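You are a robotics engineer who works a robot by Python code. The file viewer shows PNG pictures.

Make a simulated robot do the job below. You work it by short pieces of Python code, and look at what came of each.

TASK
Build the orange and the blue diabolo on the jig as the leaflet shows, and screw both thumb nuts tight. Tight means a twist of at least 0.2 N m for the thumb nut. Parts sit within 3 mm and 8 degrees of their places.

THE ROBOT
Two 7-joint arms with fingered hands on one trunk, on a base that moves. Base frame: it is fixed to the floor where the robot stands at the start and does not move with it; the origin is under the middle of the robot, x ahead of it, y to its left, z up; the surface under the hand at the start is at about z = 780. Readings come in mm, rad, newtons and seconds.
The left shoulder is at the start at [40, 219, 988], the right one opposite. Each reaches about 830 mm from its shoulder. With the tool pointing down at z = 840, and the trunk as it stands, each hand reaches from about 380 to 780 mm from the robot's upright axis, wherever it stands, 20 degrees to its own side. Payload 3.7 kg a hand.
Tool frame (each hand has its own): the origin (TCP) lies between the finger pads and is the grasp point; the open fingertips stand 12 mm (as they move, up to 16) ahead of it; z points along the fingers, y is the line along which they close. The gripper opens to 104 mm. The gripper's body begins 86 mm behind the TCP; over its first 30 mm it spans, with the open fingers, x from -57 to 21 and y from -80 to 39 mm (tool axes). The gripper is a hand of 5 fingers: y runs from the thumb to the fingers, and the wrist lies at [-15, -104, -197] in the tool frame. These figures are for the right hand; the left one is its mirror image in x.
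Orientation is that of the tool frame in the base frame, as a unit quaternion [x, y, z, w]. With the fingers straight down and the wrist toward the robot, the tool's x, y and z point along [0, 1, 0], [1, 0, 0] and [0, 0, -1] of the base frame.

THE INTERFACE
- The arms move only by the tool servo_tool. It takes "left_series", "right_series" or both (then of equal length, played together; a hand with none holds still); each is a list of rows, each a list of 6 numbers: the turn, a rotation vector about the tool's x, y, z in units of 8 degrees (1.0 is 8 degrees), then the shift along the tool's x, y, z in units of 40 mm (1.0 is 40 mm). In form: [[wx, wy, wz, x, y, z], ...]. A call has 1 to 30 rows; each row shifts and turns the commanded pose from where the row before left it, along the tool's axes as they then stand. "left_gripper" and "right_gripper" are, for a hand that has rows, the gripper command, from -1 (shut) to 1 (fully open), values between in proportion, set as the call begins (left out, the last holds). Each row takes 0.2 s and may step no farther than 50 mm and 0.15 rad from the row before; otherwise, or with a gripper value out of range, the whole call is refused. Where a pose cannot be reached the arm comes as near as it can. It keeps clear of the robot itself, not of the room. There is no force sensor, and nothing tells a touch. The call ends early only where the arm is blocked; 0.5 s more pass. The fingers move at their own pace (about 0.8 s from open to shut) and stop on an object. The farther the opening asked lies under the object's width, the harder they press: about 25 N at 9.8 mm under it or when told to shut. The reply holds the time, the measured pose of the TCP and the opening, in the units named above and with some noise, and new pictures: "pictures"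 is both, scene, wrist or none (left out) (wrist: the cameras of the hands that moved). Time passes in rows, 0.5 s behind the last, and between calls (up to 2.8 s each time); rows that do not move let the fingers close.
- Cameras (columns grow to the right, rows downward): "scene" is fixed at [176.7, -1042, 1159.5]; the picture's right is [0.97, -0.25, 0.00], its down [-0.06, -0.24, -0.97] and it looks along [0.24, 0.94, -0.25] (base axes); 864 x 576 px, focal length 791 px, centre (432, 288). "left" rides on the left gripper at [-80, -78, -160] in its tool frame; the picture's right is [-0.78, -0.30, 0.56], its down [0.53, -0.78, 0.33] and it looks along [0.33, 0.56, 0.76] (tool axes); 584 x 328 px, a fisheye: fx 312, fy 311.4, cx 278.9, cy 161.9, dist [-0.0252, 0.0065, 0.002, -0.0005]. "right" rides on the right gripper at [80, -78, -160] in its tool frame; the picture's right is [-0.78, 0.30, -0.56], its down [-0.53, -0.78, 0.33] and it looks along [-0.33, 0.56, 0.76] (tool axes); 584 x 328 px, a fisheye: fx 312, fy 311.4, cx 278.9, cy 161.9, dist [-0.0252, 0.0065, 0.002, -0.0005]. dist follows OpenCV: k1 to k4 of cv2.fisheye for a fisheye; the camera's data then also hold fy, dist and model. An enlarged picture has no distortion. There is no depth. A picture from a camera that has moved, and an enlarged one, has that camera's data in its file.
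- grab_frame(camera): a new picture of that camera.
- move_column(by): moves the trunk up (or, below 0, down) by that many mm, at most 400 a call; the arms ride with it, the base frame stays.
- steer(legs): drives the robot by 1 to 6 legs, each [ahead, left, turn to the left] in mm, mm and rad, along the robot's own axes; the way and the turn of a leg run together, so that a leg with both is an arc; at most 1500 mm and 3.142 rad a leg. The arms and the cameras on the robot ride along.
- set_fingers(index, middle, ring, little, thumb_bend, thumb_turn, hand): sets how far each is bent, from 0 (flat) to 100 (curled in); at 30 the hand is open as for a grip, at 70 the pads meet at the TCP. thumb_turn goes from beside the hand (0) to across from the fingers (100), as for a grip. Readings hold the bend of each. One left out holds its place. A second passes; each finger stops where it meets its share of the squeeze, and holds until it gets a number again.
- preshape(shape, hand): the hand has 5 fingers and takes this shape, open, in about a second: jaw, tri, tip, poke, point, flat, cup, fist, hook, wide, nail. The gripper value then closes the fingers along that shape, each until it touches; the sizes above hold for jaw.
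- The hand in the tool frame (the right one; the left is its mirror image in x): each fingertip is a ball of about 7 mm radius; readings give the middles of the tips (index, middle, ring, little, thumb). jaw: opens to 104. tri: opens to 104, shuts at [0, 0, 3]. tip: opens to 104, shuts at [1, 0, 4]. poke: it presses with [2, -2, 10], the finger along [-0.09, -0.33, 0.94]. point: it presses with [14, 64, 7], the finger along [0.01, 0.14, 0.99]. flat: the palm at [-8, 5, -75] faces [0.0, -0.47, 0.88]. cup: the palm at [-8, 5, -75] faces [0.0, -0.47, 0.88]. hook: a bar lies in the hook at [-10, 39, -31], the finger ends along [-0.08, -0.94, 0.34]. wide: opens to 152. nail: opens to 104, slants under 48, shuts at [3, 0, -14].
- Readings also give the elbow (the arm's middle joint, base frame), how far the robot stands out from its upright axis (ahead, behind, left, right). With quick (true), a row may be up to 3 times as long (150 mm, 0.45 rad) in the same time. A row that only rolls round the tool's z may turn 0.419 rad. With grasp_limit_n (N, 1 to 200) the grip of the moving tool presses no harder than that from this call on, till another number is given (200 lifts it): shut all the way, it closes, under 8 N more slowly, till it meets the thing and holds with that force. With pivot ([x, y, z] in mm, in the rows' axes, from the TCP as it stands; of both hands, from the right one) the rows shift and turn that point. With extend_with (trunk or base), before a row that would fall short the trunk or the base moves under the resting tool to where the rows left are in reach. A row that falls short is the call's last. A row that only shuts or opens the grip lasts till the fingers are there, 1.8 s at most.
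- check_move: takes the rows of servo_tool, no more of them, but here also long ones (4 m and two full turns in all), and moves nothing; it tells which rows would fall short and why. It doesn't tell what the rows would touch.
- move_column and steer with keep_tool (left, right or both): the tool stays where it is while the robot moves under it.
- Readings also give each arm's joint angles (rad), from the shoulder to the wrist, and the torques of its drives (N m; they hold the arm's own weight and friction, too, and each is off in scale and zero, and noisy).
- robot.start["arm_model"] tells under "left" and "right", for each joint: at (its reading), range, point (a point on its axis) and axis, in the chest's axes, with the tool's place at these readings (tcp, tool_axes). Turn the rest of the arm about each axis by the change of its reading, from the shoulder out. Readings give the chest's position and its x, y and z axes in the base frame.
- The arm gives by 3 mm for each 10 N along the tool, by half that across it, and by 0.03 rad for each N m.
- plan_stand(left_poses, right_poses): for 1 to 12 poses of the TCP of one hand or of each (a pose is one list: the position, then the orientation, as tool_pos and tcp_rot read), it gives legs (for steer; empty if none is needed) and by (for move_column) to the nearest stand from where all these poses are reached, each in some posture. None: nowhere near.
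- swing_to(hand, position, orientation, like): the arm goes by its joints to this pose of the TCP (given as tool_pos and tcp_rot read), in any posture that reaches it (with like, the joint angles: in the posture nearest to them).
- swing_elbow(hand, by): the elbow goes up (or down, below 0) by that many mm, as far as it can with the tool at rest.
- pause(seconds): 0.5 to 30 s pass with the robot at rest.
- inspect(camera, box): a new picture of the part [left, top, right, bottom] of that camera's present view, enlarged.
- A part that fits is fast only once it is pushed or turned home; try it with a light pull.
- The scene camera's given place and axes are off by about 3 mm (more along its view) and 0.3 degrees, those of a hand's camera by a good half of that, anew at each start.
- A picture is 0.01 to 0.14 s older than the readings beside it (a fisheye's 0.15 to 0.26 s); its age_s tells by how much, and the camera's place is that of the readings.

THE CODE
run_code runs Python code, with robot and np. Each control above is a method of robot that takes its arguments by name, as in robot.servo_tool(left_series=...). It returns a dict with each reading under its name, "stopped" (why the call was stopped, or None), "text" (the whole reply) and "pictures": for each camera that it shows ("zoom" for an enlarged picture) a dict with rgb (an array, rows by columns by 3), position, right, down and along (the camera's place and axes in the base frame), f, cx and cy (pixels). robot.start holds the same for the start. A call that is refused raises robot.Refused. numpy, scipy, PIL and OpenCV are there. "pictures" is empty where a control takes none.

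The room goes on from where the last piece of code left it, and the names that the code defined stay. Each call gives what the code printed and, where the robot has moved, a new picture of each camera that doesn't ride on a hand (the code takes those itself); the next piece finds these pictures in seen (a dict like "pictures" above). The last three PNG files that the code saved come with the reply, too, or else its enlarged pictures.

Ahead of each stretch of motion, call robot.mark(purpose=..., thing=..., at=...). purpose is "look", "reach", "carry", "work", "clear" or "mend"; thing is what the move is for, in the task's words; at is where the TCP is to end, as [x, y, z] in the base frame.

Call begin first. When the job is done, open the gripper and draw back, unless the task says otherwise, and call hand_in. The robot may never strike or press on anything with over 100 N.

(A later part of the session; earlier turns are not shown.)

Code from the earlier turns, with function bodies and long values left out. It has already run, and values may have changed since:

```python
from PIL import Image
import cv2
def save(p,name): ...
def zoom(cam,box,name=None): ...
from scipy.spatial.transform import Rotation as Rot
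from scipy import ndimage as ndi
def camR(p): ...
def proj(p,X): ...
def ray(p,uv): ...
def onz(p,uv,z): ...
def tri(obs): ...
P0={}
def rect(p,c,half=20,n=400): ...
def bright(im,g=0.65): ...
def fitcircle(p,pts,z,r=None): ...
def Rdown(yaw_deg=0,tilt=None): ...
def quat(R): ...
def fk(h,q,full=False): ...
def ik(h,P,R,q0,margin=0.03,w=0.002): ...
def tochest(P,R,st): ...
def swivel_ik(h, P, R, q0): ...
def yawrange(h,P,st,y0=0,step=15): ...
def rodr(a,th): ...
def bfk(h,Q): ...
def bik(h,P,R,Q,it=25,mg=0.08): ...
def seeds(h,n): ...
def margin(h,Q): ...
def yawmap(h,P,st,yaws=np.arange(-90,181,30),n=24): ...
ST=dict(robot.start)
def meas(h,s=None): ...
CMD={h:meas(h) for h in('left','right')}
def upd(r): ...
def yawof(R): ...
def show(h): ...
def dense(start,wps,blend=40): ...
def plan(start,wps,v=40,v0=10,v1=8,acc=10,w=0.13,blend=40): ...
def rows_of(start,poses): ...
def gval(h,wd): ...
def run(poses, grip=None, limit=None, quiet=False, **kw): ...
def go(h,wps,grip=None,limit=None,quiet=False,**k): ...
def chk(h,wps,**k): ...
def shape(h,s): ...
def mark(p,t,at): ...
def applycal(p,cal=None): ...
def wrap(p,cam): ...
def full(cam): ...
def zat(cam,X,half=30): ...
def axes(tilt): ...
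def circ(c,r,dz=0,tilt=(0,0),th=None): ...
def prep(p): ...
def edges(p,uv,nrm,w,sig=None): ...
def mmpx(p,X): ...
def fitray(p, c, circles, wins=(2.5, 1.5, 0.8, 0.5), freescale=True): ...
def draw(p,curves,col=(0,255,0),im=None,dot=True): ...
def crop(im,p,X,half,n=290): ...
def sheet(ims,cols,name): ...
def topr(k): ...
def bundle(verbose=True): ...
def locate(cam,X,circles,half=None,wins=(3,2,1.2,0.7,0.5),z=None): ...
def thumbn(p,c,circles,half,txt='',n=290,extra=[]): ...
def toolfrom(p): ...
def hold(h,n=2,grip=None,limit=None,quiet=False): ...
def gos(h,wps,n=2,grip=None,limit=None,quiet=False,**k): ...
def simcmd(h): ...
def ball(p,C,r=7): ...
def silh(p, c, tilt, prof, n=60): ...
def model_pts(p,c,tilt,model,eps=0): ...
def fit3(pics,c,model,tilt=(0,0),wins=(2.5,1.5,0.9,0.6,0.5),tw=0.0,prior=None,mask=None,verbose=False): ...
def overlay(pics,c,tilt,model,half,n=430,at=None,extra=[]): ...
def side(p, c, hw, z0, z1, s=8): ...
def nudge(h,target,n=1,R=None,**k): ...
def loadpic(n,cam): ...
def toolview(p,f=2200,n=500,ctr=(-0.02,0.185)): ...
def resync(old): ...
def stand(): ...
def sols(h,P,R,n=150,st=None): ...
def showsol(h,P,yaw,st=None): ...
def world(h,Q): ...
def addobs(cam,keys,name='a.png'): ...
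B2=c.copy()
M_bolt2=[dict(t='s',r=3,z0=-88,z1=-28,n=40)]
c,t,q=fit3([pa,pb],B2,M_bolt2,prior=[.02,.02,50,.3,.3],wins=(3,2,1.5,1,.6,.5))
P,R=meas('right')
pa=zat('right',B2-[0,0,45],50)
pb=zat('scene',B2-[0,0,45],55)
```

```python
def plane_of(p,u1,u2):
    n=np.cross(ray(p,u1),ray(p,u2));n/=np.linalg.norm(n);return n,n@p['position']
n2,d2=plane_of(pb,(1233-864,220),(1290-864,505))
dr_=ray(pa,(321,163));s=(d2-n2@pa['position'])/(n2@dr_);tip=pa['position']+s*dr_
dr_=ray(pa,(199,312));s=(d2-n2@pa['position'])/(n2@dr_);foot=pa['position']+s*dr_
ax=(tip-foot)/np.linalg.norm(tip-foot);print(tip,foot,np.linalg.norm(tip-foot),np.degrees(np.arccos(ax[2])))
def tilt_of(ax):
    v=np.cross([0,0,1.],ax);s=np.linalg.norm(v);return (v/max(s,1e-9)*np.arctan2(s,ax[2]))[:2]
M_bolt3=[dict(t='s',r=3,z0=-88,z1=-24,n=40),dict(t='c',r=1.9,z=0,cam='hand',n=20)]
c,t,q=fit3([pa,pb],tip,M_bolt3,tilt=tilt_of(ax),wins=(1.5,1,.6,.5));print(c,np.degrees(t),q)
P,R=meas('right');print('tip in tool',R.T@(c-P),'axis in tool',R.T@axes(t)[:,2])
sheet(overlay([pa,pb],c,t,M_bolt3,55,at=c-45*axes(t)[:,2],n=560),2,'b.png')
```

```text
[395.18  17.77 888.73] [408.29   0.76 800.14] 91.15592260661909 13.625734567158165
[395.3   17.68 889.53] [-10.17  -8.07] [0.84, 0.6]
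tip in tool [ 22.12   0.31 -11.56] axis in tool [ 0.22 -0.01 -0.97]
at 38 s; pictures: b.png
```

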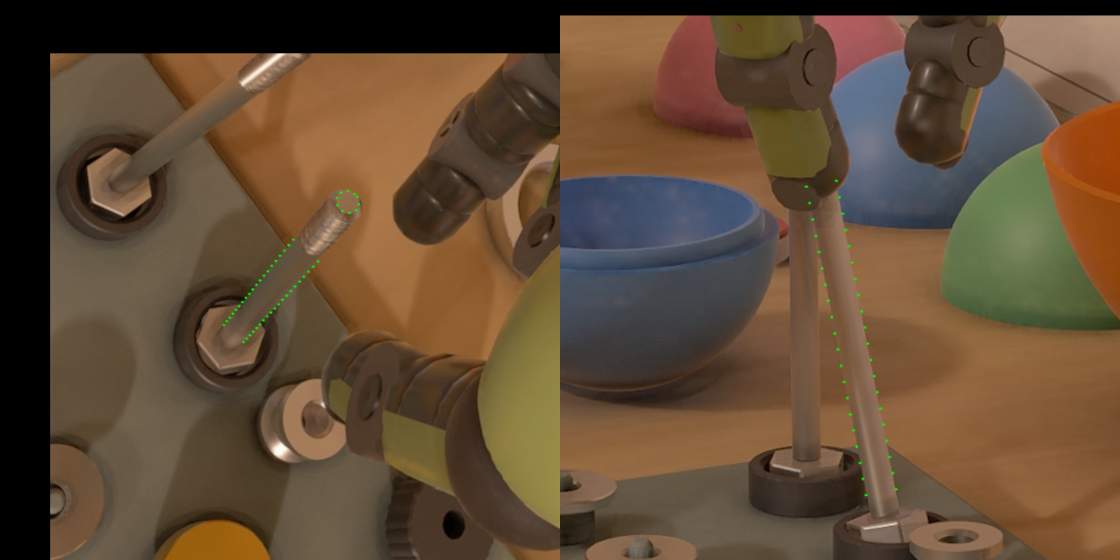

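```python
A=axes(t);Rg=A@Rdown(35);G=c-10.5*A[:,2]
nudge('right',G,R=Rg,v=8,v0=5,v1=3,w=0.06)
P,R=meas('right');pa=zat('right',c-45*A[:,2],50);pb=zat('scene',c-45*A[:,2],55)
c,t,q=fit3([pa,pb],c,M_bolt3,tilt=t,wins=(1.5,1,.6,.5));print(c,np.degrees(t),q)
print('shaft at tips in tool',R.T@(c-14*axes(t)[:,2]-P),'axis in tool',R.T@axes(t)[:,2]);print(ST['right_fingertips'])
sheet(overlay([pa,pb],c,t,M_bolt3,55,at=c-45*axes(t)[:,2],n=560),2,'b.png')
```

```text
right t 39.1 pos [395.2  17.3 879.8] err [-1.08  0.55 -0.19] rot err deg [-0.25  0.04  0.2 ] yaw 35.3 w 19.5 q [1.777, 0.243, -1.559, 1.536, 1.18, -1.262, 0.684] elb [190.0, -294.6, 1054.1] chest z 986.5
[394.82  17.99 891.34] [-10.37  -8.13] [0.62, 0.79]
shaft at tips in tool [-1.87  0.22  2.58] axis in tool [ 0. -0. -1.]
[[0.0, 16.9, 4.2], [-8.4, -4.4, -47.2], [-24.4, -7.2, -55.4], [-36.9, -8.3, -62.5], [0.0, -17.8, 3.5]]
at 39 s; pictures: scene, b.png
```

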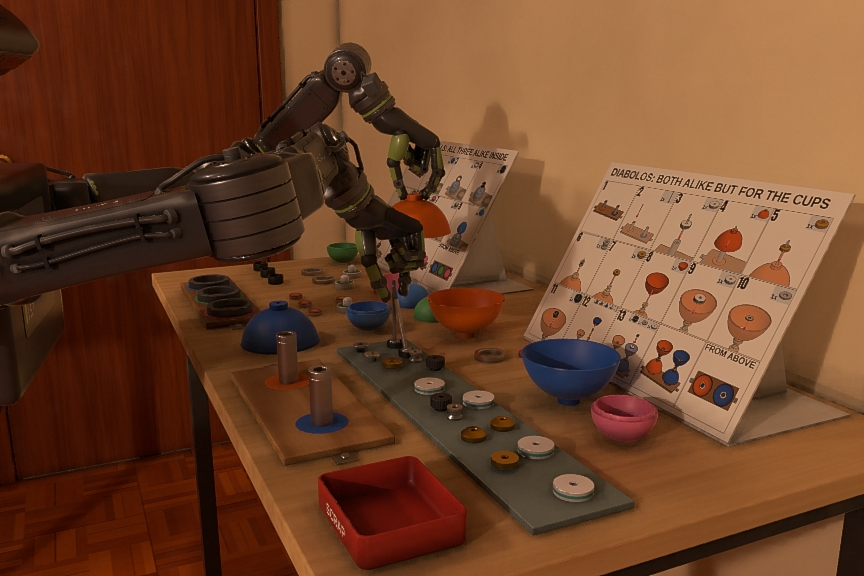

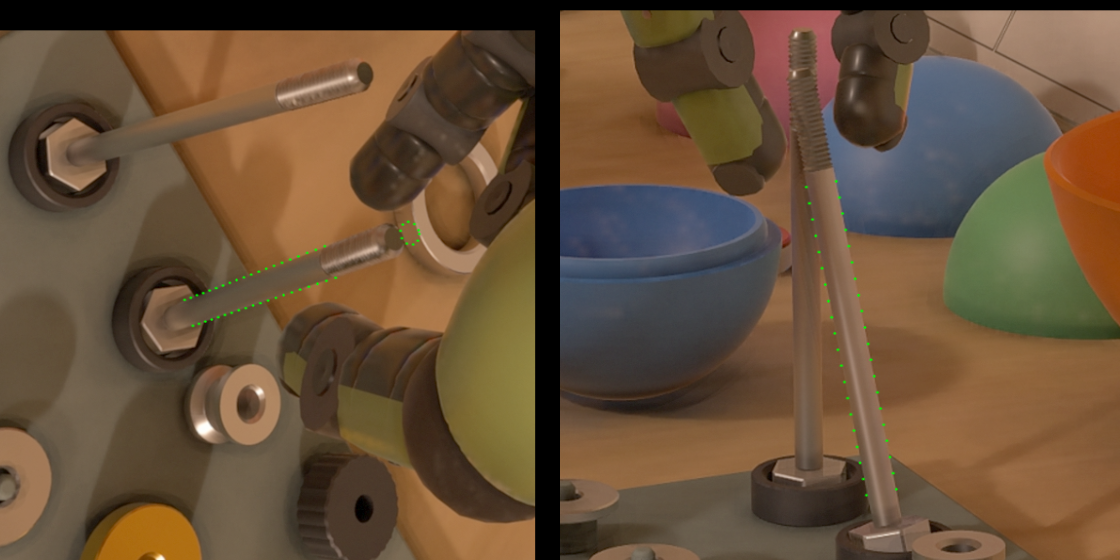

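```python
P,R=meas('right');nudge('right',P-1.8*R[:,0])
P,R=meas('right')
print('shaft at tips in tool',R.T@(c-15*axes(t)[:,2]-P))
```

```text
right t 39.6 pos [397.7  16.  881. ] err [0.41 0.68 0.6 ] rot err deg [-0.08  0.08  0.1 ] yaw 35.2 w 19.5 q [1.777, 0.248, -1.557, 1.536, 1.182, -1.262, 0.679] elb [192.8, -298.8, 1051.8] chest z 986.5
shaft at tips in tool [ 0.83 -1.08  4.17]
at 40 s; pictures: scene
```

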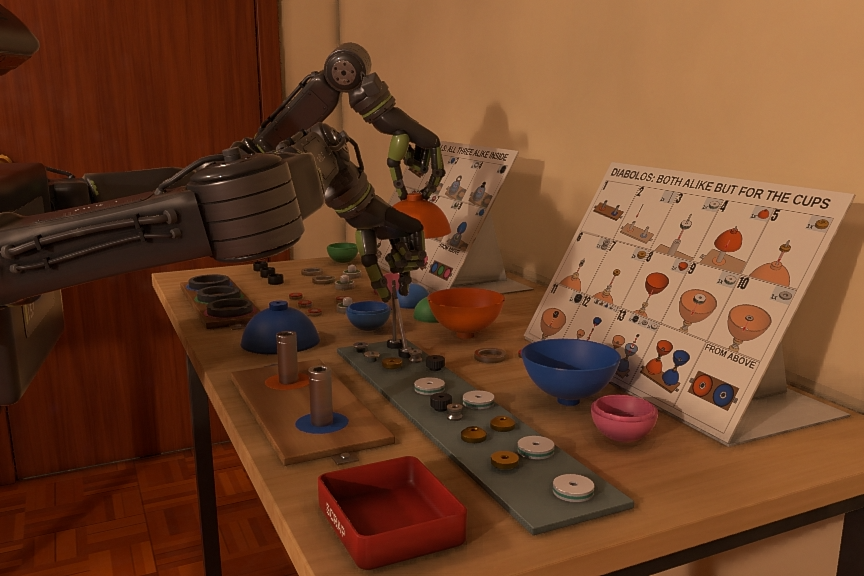

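```python
hold('right',3,grip=0,limit=10)
print(ST['right_fingertips'],ST['right_bend'])
M_bolt2=[dict(t='s',r=3,z0=-88,z1=-28,n=40)]
def boltfit(c,t,h='right',zfix=True,wins=(3,2,1.5,1,.6,.5),name='b.png'):
    A=axes(t);pa=zat(h,c-50*A[:,2],55);pb=zat('scene',c-50*A[:,2],60)
    c,t,q=fit3([pa,pb],c,M_bolt2,tilt=t,prior=[.02,.02,50,.3,.3],wins=wins);P,R=meas(h);A=axes(t)
    print('tip',c,'tilt',np.degrees(t),q,'| shaft in tool',R.T@(c-15*A[:,2]-P),'axis in tool deg',np.degrees(R.T@A[:,2])[:2])
    sheet(overlay([pa,pb],c,t,M_bolt2,60,at=c-50*A[:,2],n=560),2,name);return c,t,pa,pb
c,t,pa,pb=boltfit(np.array([395.3,17.7,889.5]),t)
```

```text
right t 41.5 pos [397.7  16.1 880.9] err [0.41 0.78 0.5 ] rot err deg [-0.08  0.08  0.1 ] yaw 35.2 w 2.5 q [1.777, 0.248, -1.557, 1.536, 1.182, -1.26, 0.679] elb [192.8, -298.8, 1051.8] chest z 986.5
[[0.7, 8.1, 4.1], [-7.6, -4.1, -53.9], [-24.4, -7.3, -63.1], [-36.3, -8.4, -67.2], [-0.4, -6.5, 3.3]] [69.0, 98.0, 100.0, 100.0, 71.0, 100.0]
tip [394.4  18.4 889.5] tilt [-11.13  -8.55] [0.68, 0.76] | shaft in tool [ 1.48 -1.29  5.75] axis in tool deg [1.04 0.07]
at 42 s; pictures: scene, b.png
```

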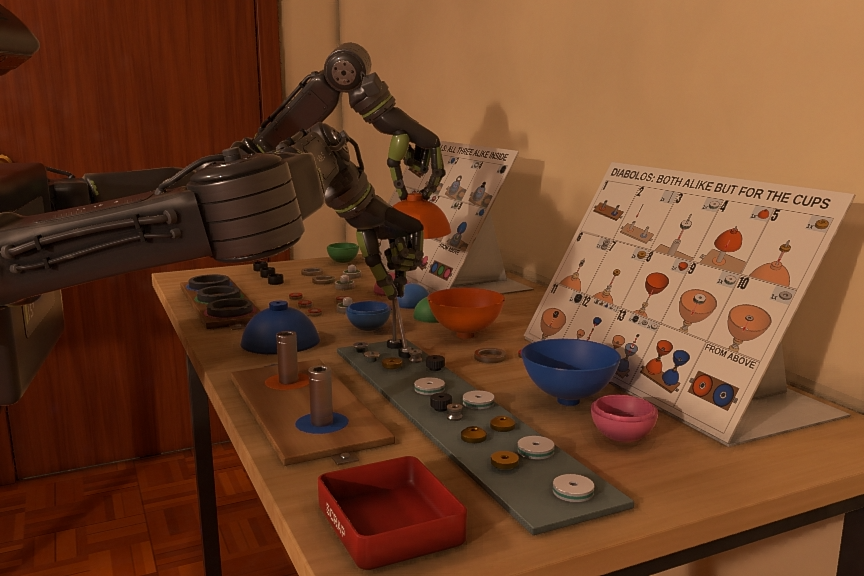

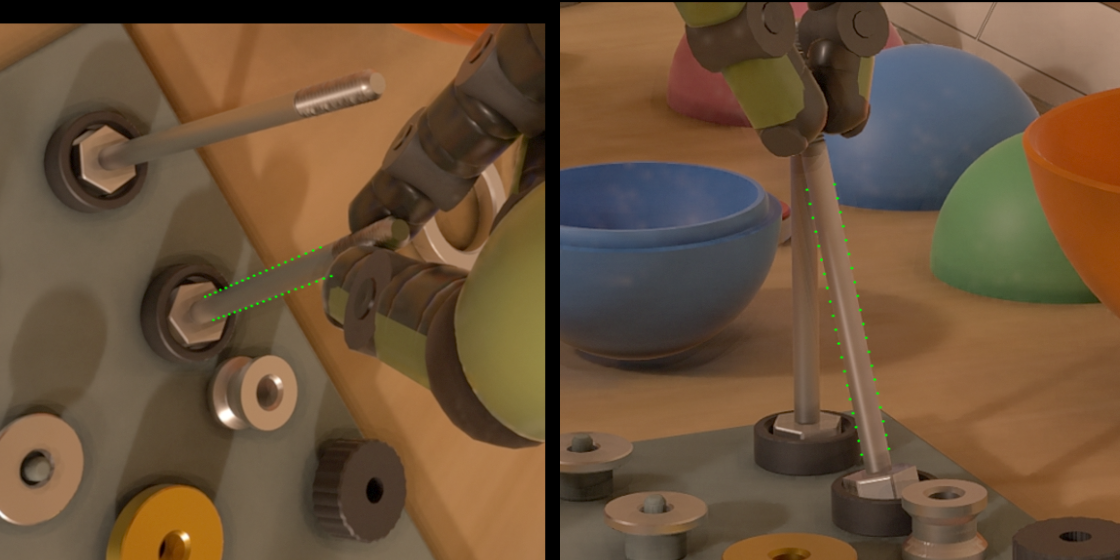

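```python
PO=P0['postO'].copy();PB=P0['postB'].copy()
P,R=CMD['right'];A=axes(t)
H=PO+[0,0,104]
mark('carry','bolt',PO+[0,0,84])
gos('right',[(P+18*A[:,2],R,8),([370,0,935],Rdown(35)),(H+[25,10,8],Rdown(35),20),(H,Rdown(35))],n=1,v=30,v0=5,acc=6,v1=6,w=0.1)
print(ST['right_fingertips'])
P,R=meas('right')
c,t,pa,pb=boltfit(P+[0,0,9.5],(0,0),wins=(6,4,3,2,1.5,1,.6,.5))
```

```text
right t 44.5 pos [241.  -64.5 958. ] err [ 2.34 -0.29 -1.21] rot err deg [ 0.05 -0.15  0.13] yaw 35.1 w 1.7 q [1.894, 0.661, -1.314, 2.105, 1.524, -1.41, 0.901] elb [130.6, -417.9, 1077.4] chest z 987.8
[[0.7, 8.1, 4.1], [-8.1, -2.2, -58.1], [-24.6, -4.2, -64.9], [-38.2, -4.9, -70.9], [-0.4, -6.5, 3.3]]
tip [239.96 -62.06 967.5 ] tilt [-2.79  2.01] [0.78, 0.55] | shaft in tool [ 2.3  -0.31  5.47] axis in tool deg [1.07 3.4 ]
at 45 s; pictures: scene, b.png
```

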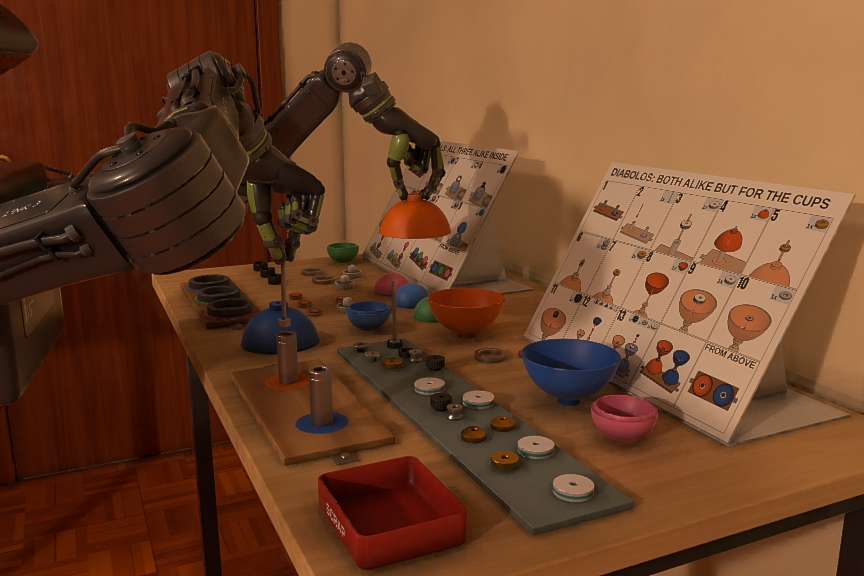

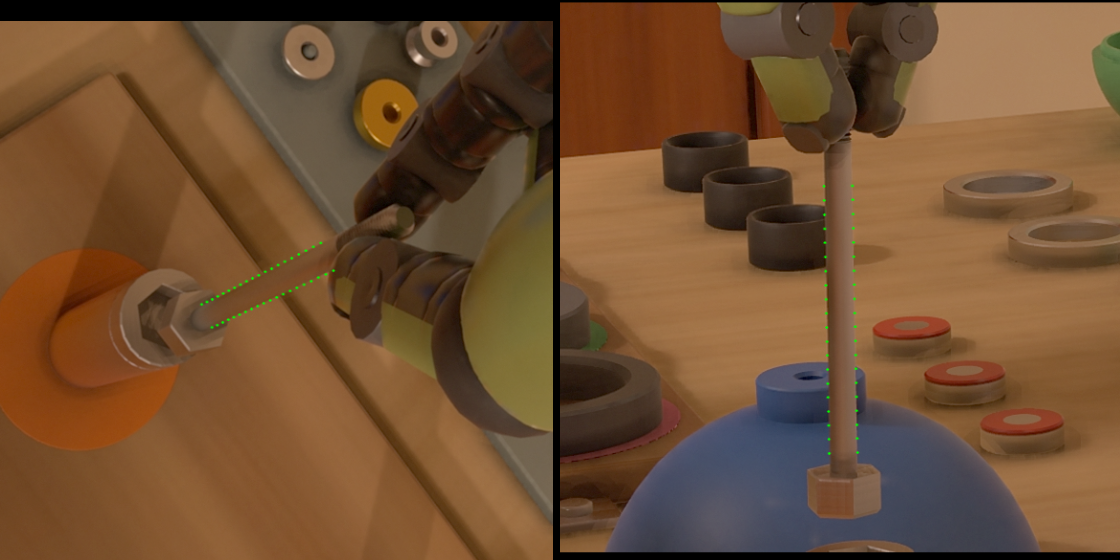

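```python
P,R=meas('right')
c,t,pa,pb=boltfit(c,t,wins=(2,1.5,1,.6,.5))
A=axes(t);hd=c-92*A[:,2];print(hd)
pc=zat('right',hd-[0,0,8],25);pd=zat('scene',hd-[0,0,10],25)
def marks(im,half=15):
    n=im.shape[0];im=bright(im).copy();cv2.drawMarker(im,(n//2,n//2),(0,255,0),cv2.MARKER_CROSS,20);return im
sheet([marks(rect(pc,hd,15,450)),marks(rect(pc,PO,15,450)),side(pd,PO,18,845,885,11)],3,'a.png')
```

```text
tip [240.06 -61.7  967.5 ] tilt [-3.16  2.1 ] [0.8, 0.78] | shaft in tool [ 2.48 -0.1   5.46] axis in tool deg [1.33 3.69]
[236.69 -66.78 875.7 ]
at 45 s; pictures: b.png, a.png
```

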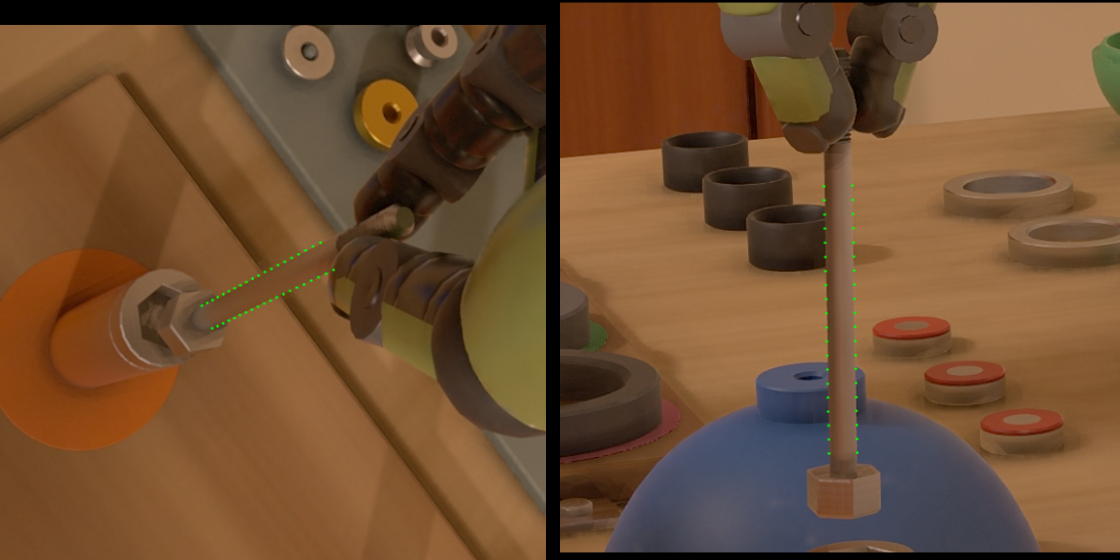

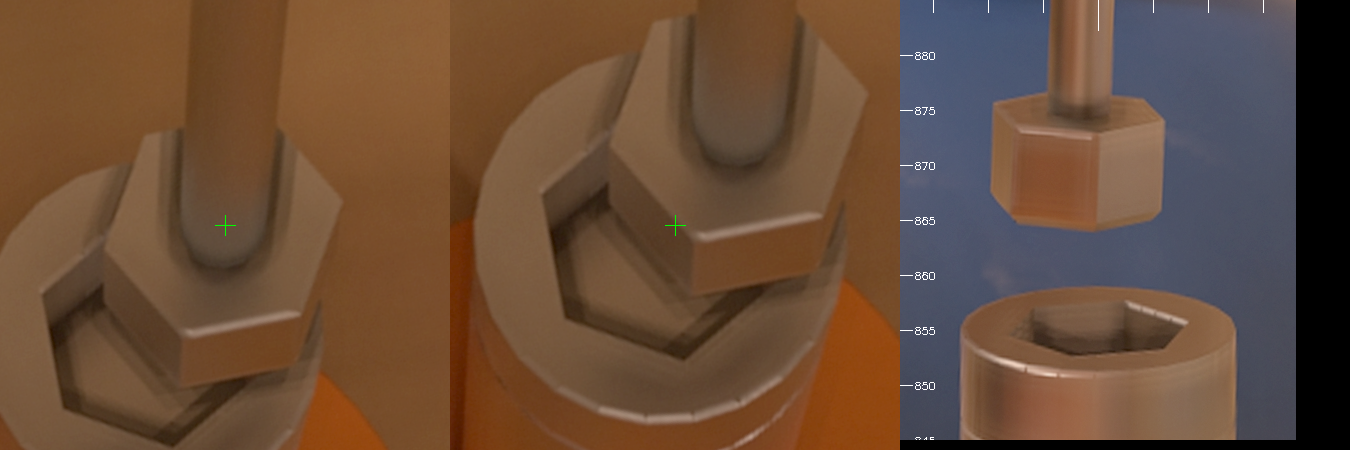

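```python
def sync(h):
    s=simcmd(h);d=s-CMD[h][0];CMD[h]=(s,CMD[h][1]);return d
print('sync',sync('right'))
D=Rot.from_euler('z',-30.1,degrees=True).as_matrix()@A.T
tgt=np.array([PO[0]-0.2,PO[1]+0.8,870.0])
Pn=tgt+D@(P-hd);Rn=D@R
print(Pn,chk('right',[(Pn,Rn)],v=15,w=0.12))
gos('right',[(Pn,Rn)],n=1,v=15,v0=6,v1=4,acc=5,w=0.12)
```

```text
sync [-0.17  0.09 -0.11]
[238.44 -66.02 952.4 ] every row is in reach
right fingertips at the last pose, as now bent (base frame): [[247.0, -64.0, 949.0], [234.0, -76.0, 1010.0], [233.0, -93.0, 1017.0], [232.0, -106.0, 1022.0], [232.0, -67.0, 949.0]]
right t 46.3 pos [238.6 -65.5 952.6] err [0.16 0.52 0.2 ] rot err deg [-0.11 -0.03 -0.  ] yaw 5.0 w 1.6 q [1.986, 0.545, -1.398, 2.19, 1.374, -1.655, 1.559] elb [143.3, -387.5, 1109.4] chest z 987.8
at 46 s; pictures: scene
```

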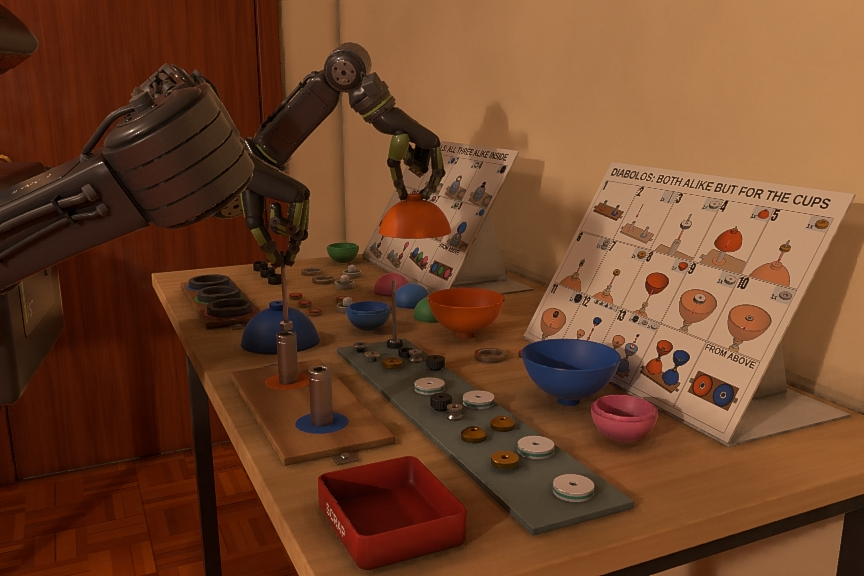

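```python
def hexpts(rc,z,yaw,eps=0,n=8,edges_=range(6)):
    out=[]
    for k in edges_:
        a=np.radians(yaw+60*k);b=a+np.pi/3;s=np.linspace(0.12,0.88,n)[:,None]+eps*0.01
        out.append((1-s)*np.array([rc*np.cos(a),rc*np.sin(a),z])+s*np.array([rc*np.cos(b),rc*np.sin(b),z]))
    return np.vstack(out)
M_post=[dict(t='c',r=12.4,z=0,n=70),dict(t='s',r=12.5,z0=-40,z1=-2,n=25)]
def hexyaw(p,c,rc):
    best=[]
    g=prep(p);gm=np.sqrt(sum(cv2.Sobel(g[...,i],cv2.CV_32F,1,0)**2+cv2.Sobel(g[...,i],cv2.CV_32F,0,1)**2 for i in range(3)))
    for y in np.arange(-20,40,0.5):
        uv=proj(p,c+hexpts(rc,0,y,n=14))-0.5;best.append((np.minimum(ndi.map_coordinates(gm,[uv[:,1],uv[:,0]],order=1),40).mean(),y))
    return max(best)
def boltcheck(post,c,t,zhead=None):
    c,t,pa,pb=boltfit(c,t,wins=(3,2,1.5,1,.6,.5));A=axes(t);hd=c-92*A[:,2]
    pc=zat('right',post+[0,0,5],25);pd=zat('scene',post+[0,0,-5],35)
    pp,_,q=fit3([pc,pd],post,M_post,prior=[.02,.02,.02,300,300],wins=(2,1.5,1,.6,.5))
    bot=c-101*A[:,2]
    print('post',pp,q,'head bottom',bot,'offset',bot-pp,'hex',hexyaw(pc,hd,8.0))
    a=bright(rect(pc,hd,15,450)).copy()
    for X in hexpts(8.05,0,10.2): cv2.circle(a,(int(225-X[1]*15),int(225-X[0]*15)),1,(0,255,0),-1)
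    sheet([a,overlay([pc],pp,(0,0),M_post,22,n=450)[0],side(pd,pp,18,845,885,11)],3,'a.png')
    return c,t,pp
P,R=meas('right')
c,t,pp=boltcheck(PO,tgt+[0,0,91.2],(0,0))
```

```text
tip [238.8 -64.8 961.2] tilt [-0.42 -0.19] [0.6, 0.7] | shaft in tool [ 0.43 -0.11  6.42] axis in tool deg [1.65 3.54]
post [238.55 -65.02 855.46] [0.35, 0.89] head bottom [239.14 -65.53 860.2 ] offset [ 0.59 -0.51  4.74] hex (np.float32(12.583339), np.float64(22.5))
at 46 s; pictures: b.png, a.png
```

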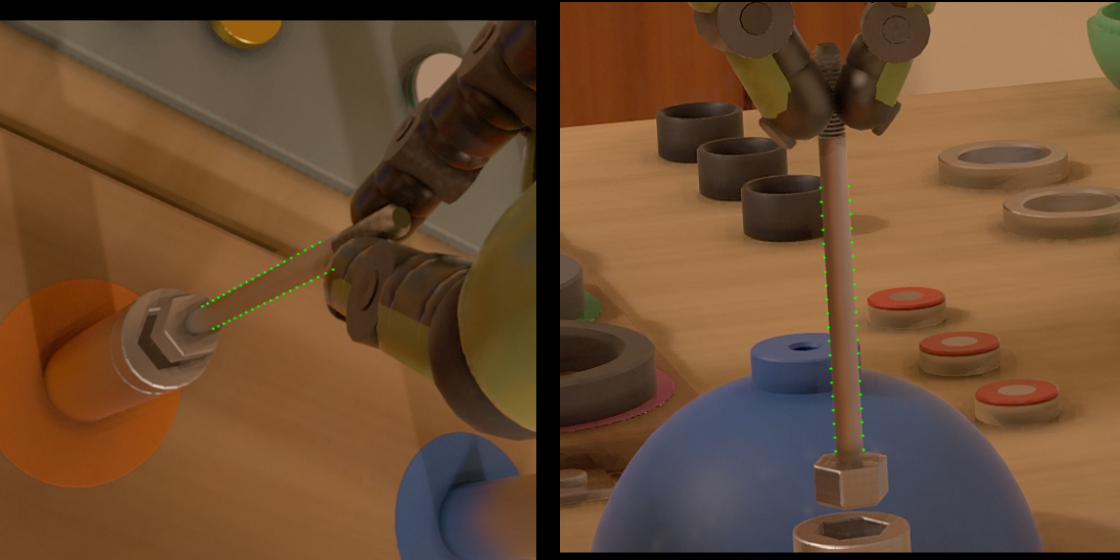

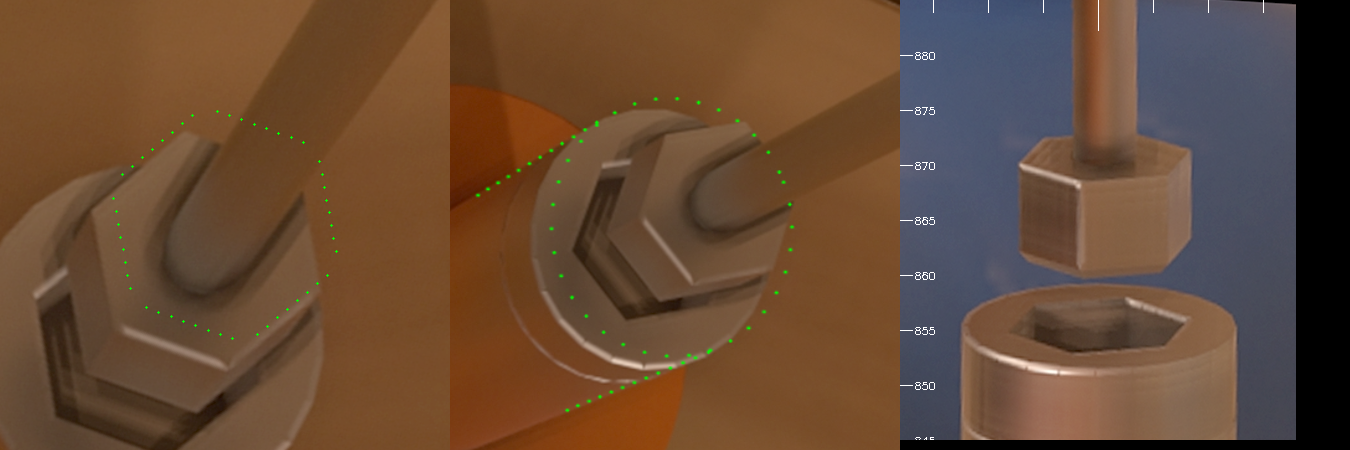

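```python
P,R=meas('right')
nudge('right',P+[-0.4,0.3,-10],v=2.5,v0=2.5,v1=2)
pd=zat('scene',PO+[0,0,10],25);pc=zat('right',PO+[0,0,5],25)
sheet([bright(pc['rgb']),side(pd,PO,25,840,890,11)],2,'a.png')
```

```text
right t 47.6 pos [238.1 -67.2 942.1] err [ 0.06 -1.48 -0.3 ] rot err deg [-0.04  0.06  0.16] yaw 5.1 w 1.6 q [1.991, 0.548, -1.426, 2.204, 1.365, -1.634, 1.573] elb [140.4, -386.6, 1105.9] chest z 986.3
at 48 s; pictures: scene, a.png
```

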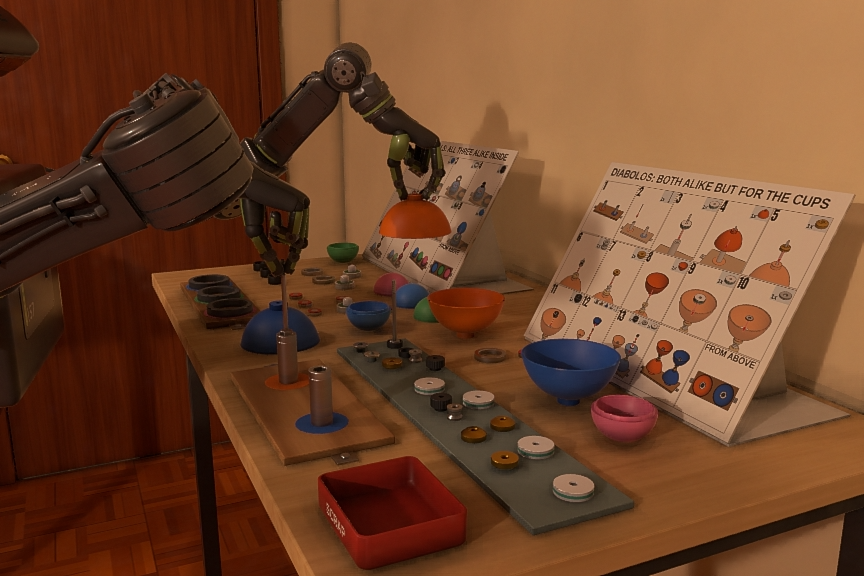

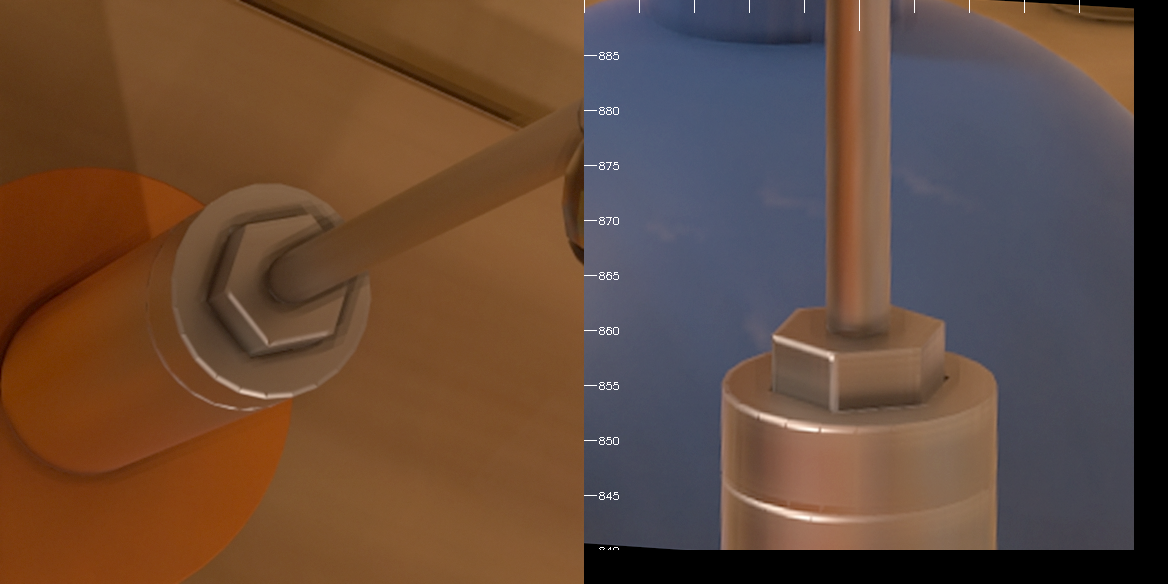

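```python
mark('work','bolt',meas('right')[0]+[0,0,-6])
P,R=CMD['right']
gos('right',[(P+[0,0.6,-6.3],R)],n=1,v=2.5,v0=2.5,v1=2)
pd=zat('scene',PO+[0,0,10],25);pc=zat('right',PO+[0,0,5],25)
sheet([bright(pc['rgb']),side(pd,PO,25,840,890,11)],2,'a.png')
```

```text
right t 48.7 pos [238.5 -65.4 934.4] err [ 0.46 -0.28 -1.7 ] rot err deg [-0.04  0.06  0.16] yaw 5.1 w 1.3 q [1.977, 0.548, -1.436, 2.217, 1.344, -1.628, 1.583] elb [142.6, -388.2, 1098.7] chest z 986.3
at 49 s; pictures: scene, a.png
```

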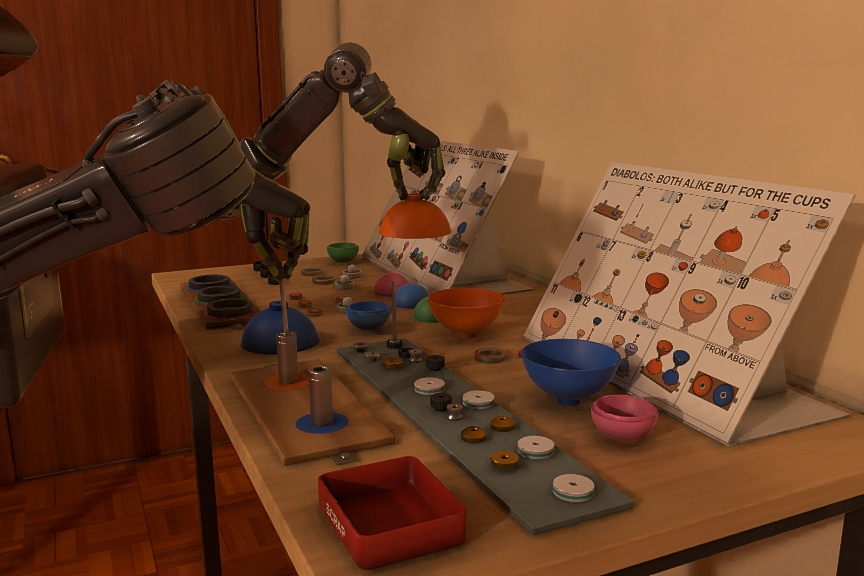

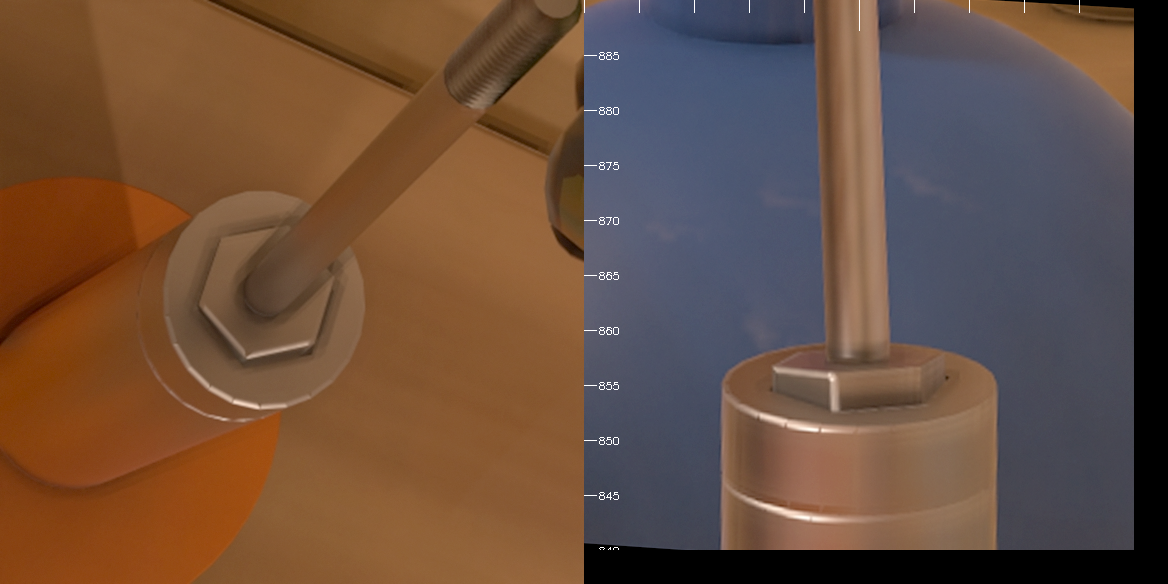

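```python
pa=zat('right',PO+[0,0,60],60);pb=zat('scene',PO+[0,0,55],60)
sheet([bright(pa['rgb']),bright(pb['rgb'])],2,'a.png');print(ST['right_fingertips'])
```

```text
[[2.4, 3.2, 3.1], [-8.1, -2.2, -58.1], [-24.6, -4.2, -64.9], [-38.2, -4.9, -70.9], [-0.7, -2.2, 2.1]]
at 49 s; pictures: a.png
```

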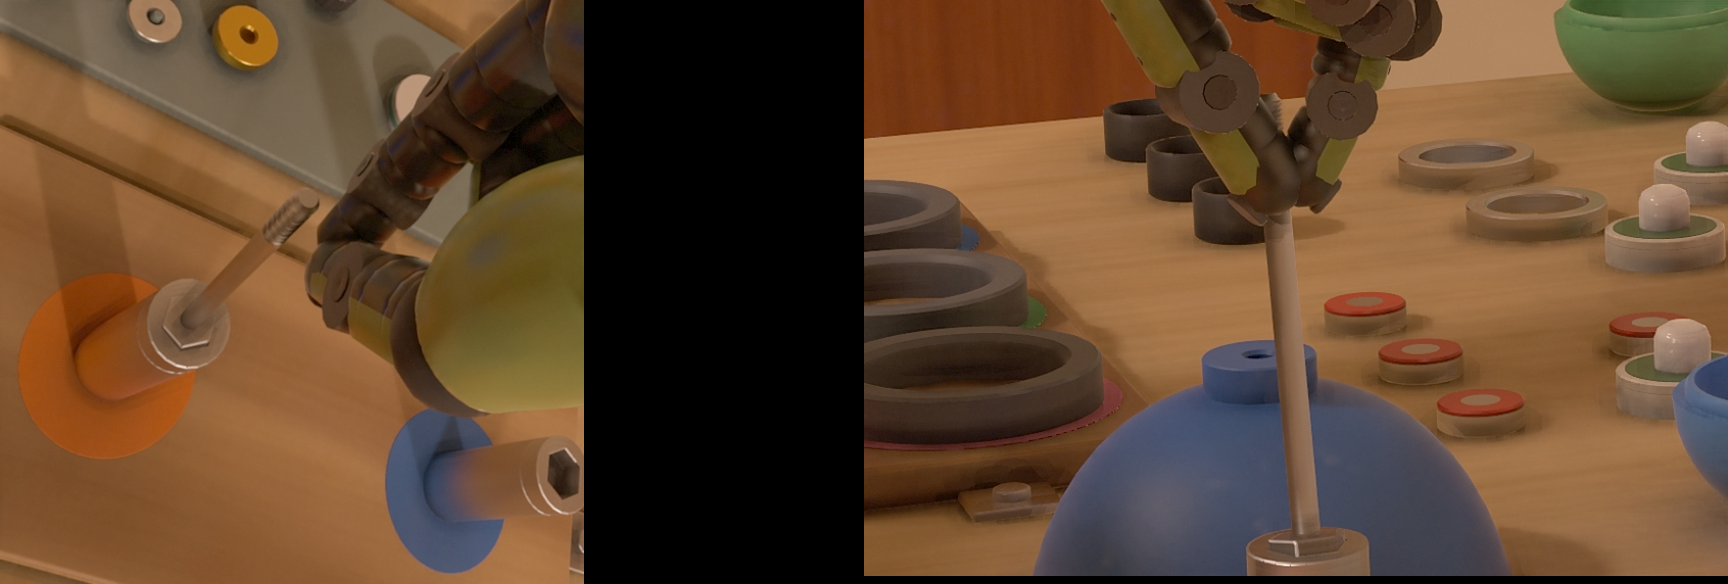

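```python
def align(p,X,circles,wins=(4,3,2,1.2,0.7,0.5),guess=None):
    # turn the picture's camera so that the known thing X falls where it is seen
    X=np.asarray(X,float);c,dr,res=fitray(p,X if guess is None else guess,circles,wins,freescale=False)
    a=c-p['position'];b=X-p['position'];a/=np.linalg.norm(a);b/=np.linalg.norm(b)
    Dr=Rot.from_rotvec(np.cross(a,b)).as_matrix();return Dr,np.linalg.norm(c-X),c
def turned(p,Dr):
    q=dict(p)
    for k in('right','down','along'): q[k]=Dr@p[k]
    return q
pc=zat('right',PO,25);Dr,e,cc=align(pc,PO,[(12.4,0)]);print('post seen off by',e,onz(pc,proj(pc,cc),PO[2])-PO)
pa=zat('right',PO+[0,0,60],60);pa=turned(pa,Dr)
n2,d2=plane_of(pb,(1278-864,230),(1306-864,525))
d_=ray(pa,(308,201));tip=pa['position']+d_*(d2-n2@pa['position'])/(n2@d_)
d_=ray(pa,(196,315));foot=pa['position']+d_*(d2-n2@pa['position'])/(n2@d_)
ax=(tip-foot)/np.linalg.norm(tip-foot);print(tip,foot,np.linalg.norm(tip-foot),np.degrees(np.arccos(ax[2])))
c,t,q=fit3([pa,pb],tip,M_bolt2,tilt=tilt_of(ax),prior=[.02,.02,50,.3,.3],wins=(1.5,1,.6,.5));print(c,np.degrees(t),q,c-92*axes(t)[:,2]-PO)
sheet(overlay([pa,pb],c,t,M_bolt2,60,at=c-45*axes(t)[:,2],n=500)+[thumbn(pc,cc,[(12.4,0)],20)],3,'b.png')
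P,R=meas('right');print('tip in tool',R.T@(c-P))
```

```text
post seen off by 2.188951561803782 [-1.99  1.4   0.  ]
[235.94 -49.11 944.99] [238.55 -62.86 862.18] 83.98058762882546 9.592956155937234
[236.2  -48.68 944.99] [-9.57 -1.56] [0.71, 0.79] [ 0.04  0.24 -0.9 ]
tip in tool [ 17.1   -0.12 -10.23]
at 49 s; pictures: b.png
```

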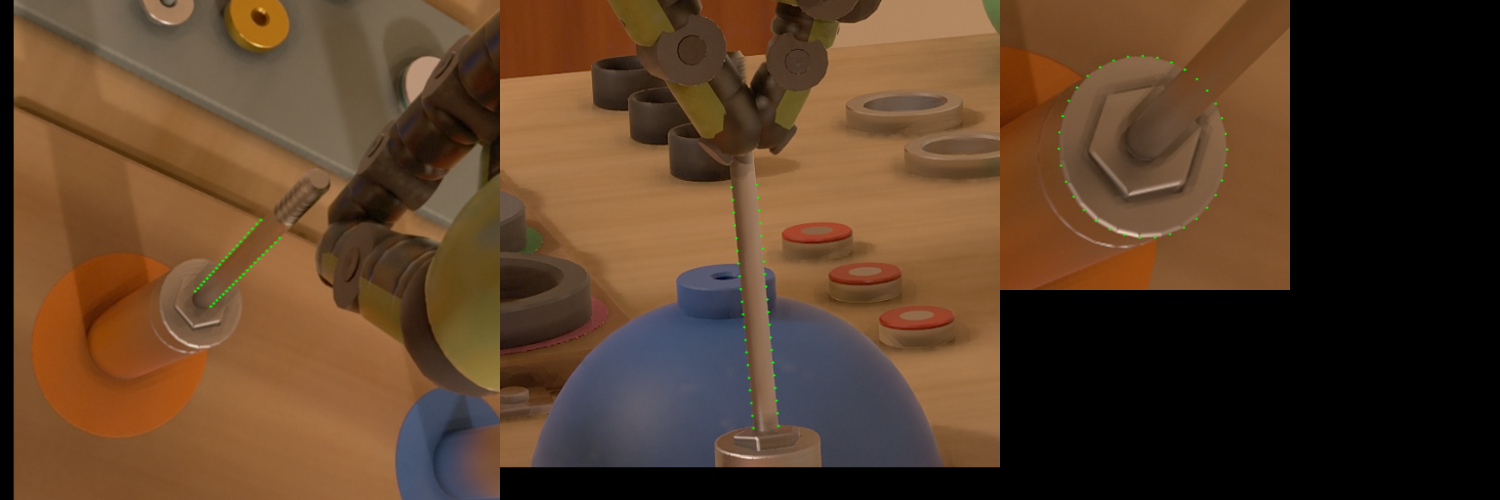

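```python
mark('mend','bolt',P+15.5*R[:,0])
hold('right',1,grip=16,quiet=True)
P,R=meas('right')
nudge('right',P+14.8*R[:,0]-1.0*R[:,1]+[0,0,1.5],v=6,v0=4,v1=3)
print(ST['right_fingertips'])
pa=zat('right',PO+[0,10,65],35);pb=zat('scene',PO+[0,10,70],35)
sheet([bright(pa['rgb']),bright(pb['rgb'])],2,'a.png')
P,R=meas('right')
c2,t2,q=fit3([zat('right',PO+[0,0,60],60),zat('scene',PO+[0,0,55],60)],c,M_bolt2,tilt=t,prior=[.02,.02,50,.3,.3],wins=(3,2,1.5,1,.6,.5));print(c2,np.degrees(t2),q)
ax=axes(t2)[:,2];s=(P[2]-3.7-c2[2])/ax[2];print('shaft in tool',R.T@(c2+s*ax-P))
```

```text
right t 51.1 pos [235.8 -50.6 938.8] err [ 0.1  -0.12  0.93] rot err deg [-0.19  0.05 -0.16] yaw 4.8 w 17.5 q [1.984, 0.49, -1.435, 2.189, 1.347, -1.641, 1.611] elb [149.4, -372.2, 1106.3] chest z 986.3
[[1.6, 15.0, 4.0], [-8.7, -4.4, -46.8], [-24.9, -6.7, -56.3], [-36.8, -8.3, -61.9], [-0.2, -16.5, 2.7]]
[240.46 -46.5  944.99] [-11.91   1.05] [0.19, 0.75]
shaft in tool [1.55 4.38 4.02]
at 51 s; pictures: scene, a.png
```

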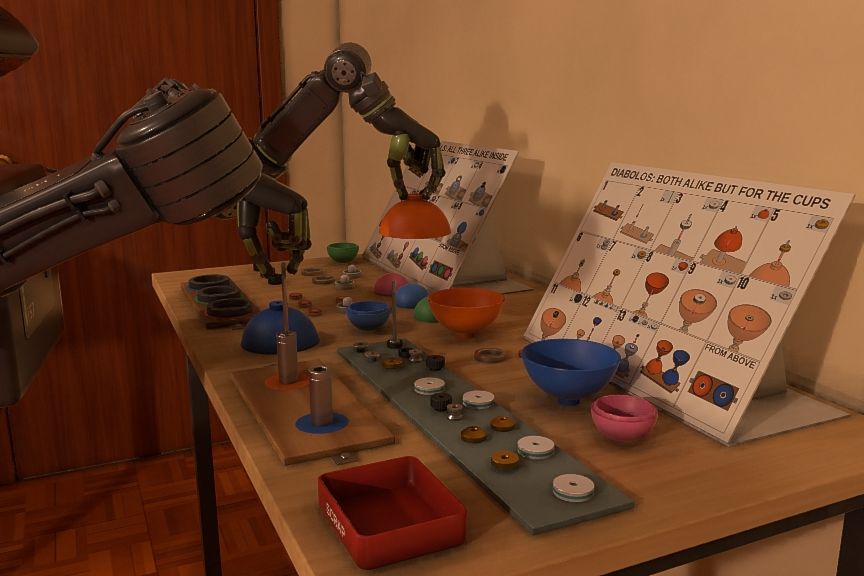

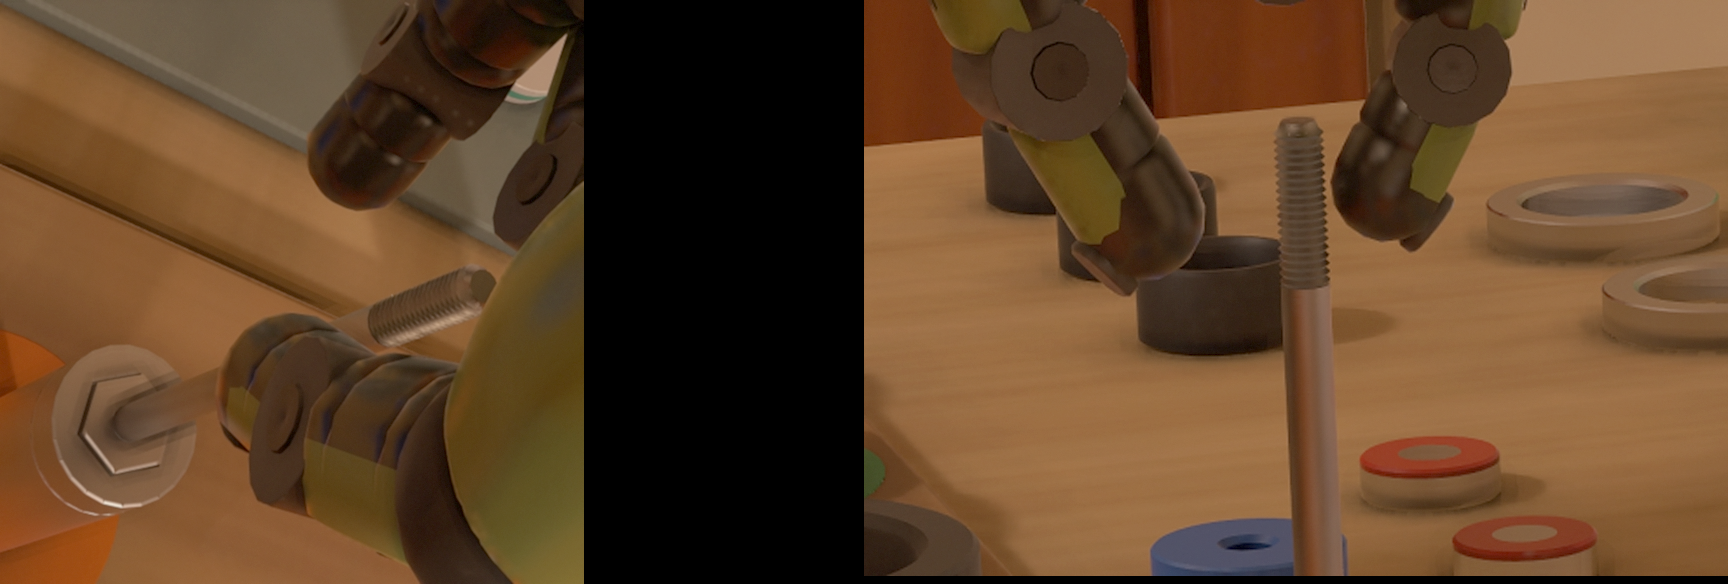

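```python
pc=zat('right',PO,25);Dr,e,cc=align(pc,PO,[(12.4,0)]);print('post seen off by',e,onz(pc,proj(pc,cc),PO[2])-PO)
pa=turned(zat('right',PO+[0,0,60],60),Dr);pb=zat('scene',PO+[0,0,50],55)
M_boltF=[dict(t='s',r=3,z0=-88,z1=-22,n=40),dict(t='s',r=2.8,z0=-19,z1=-3,n=15)]
c,t,q=fit3([pa,pb],PO+[0,0,92],M_boltF,prior=[.02,.02,50,.3,.3],wins=(3,2,1.5,1,.6,.5));print(c,np.degrees(t),q,c-92*axes(t)[:,2]-PO)
sheet(overlay([pa,pb],c,t,M_boltF,60,at=c-45*axes(t)[:,2],n=500),3,'b.png')
Image.fromarray(side(pb,PO,25,845,955,7)).save('a.png')
```

```text
post seen off by 1.8490898612376119 [-1.99  0.18  0.  ]
[239.17 -66.55 947.21] [1.2 0.2] [0.56, 0.78] [ 0.18 -0.42  0.02]
at 51 s; pictures: b.png, a.png
```

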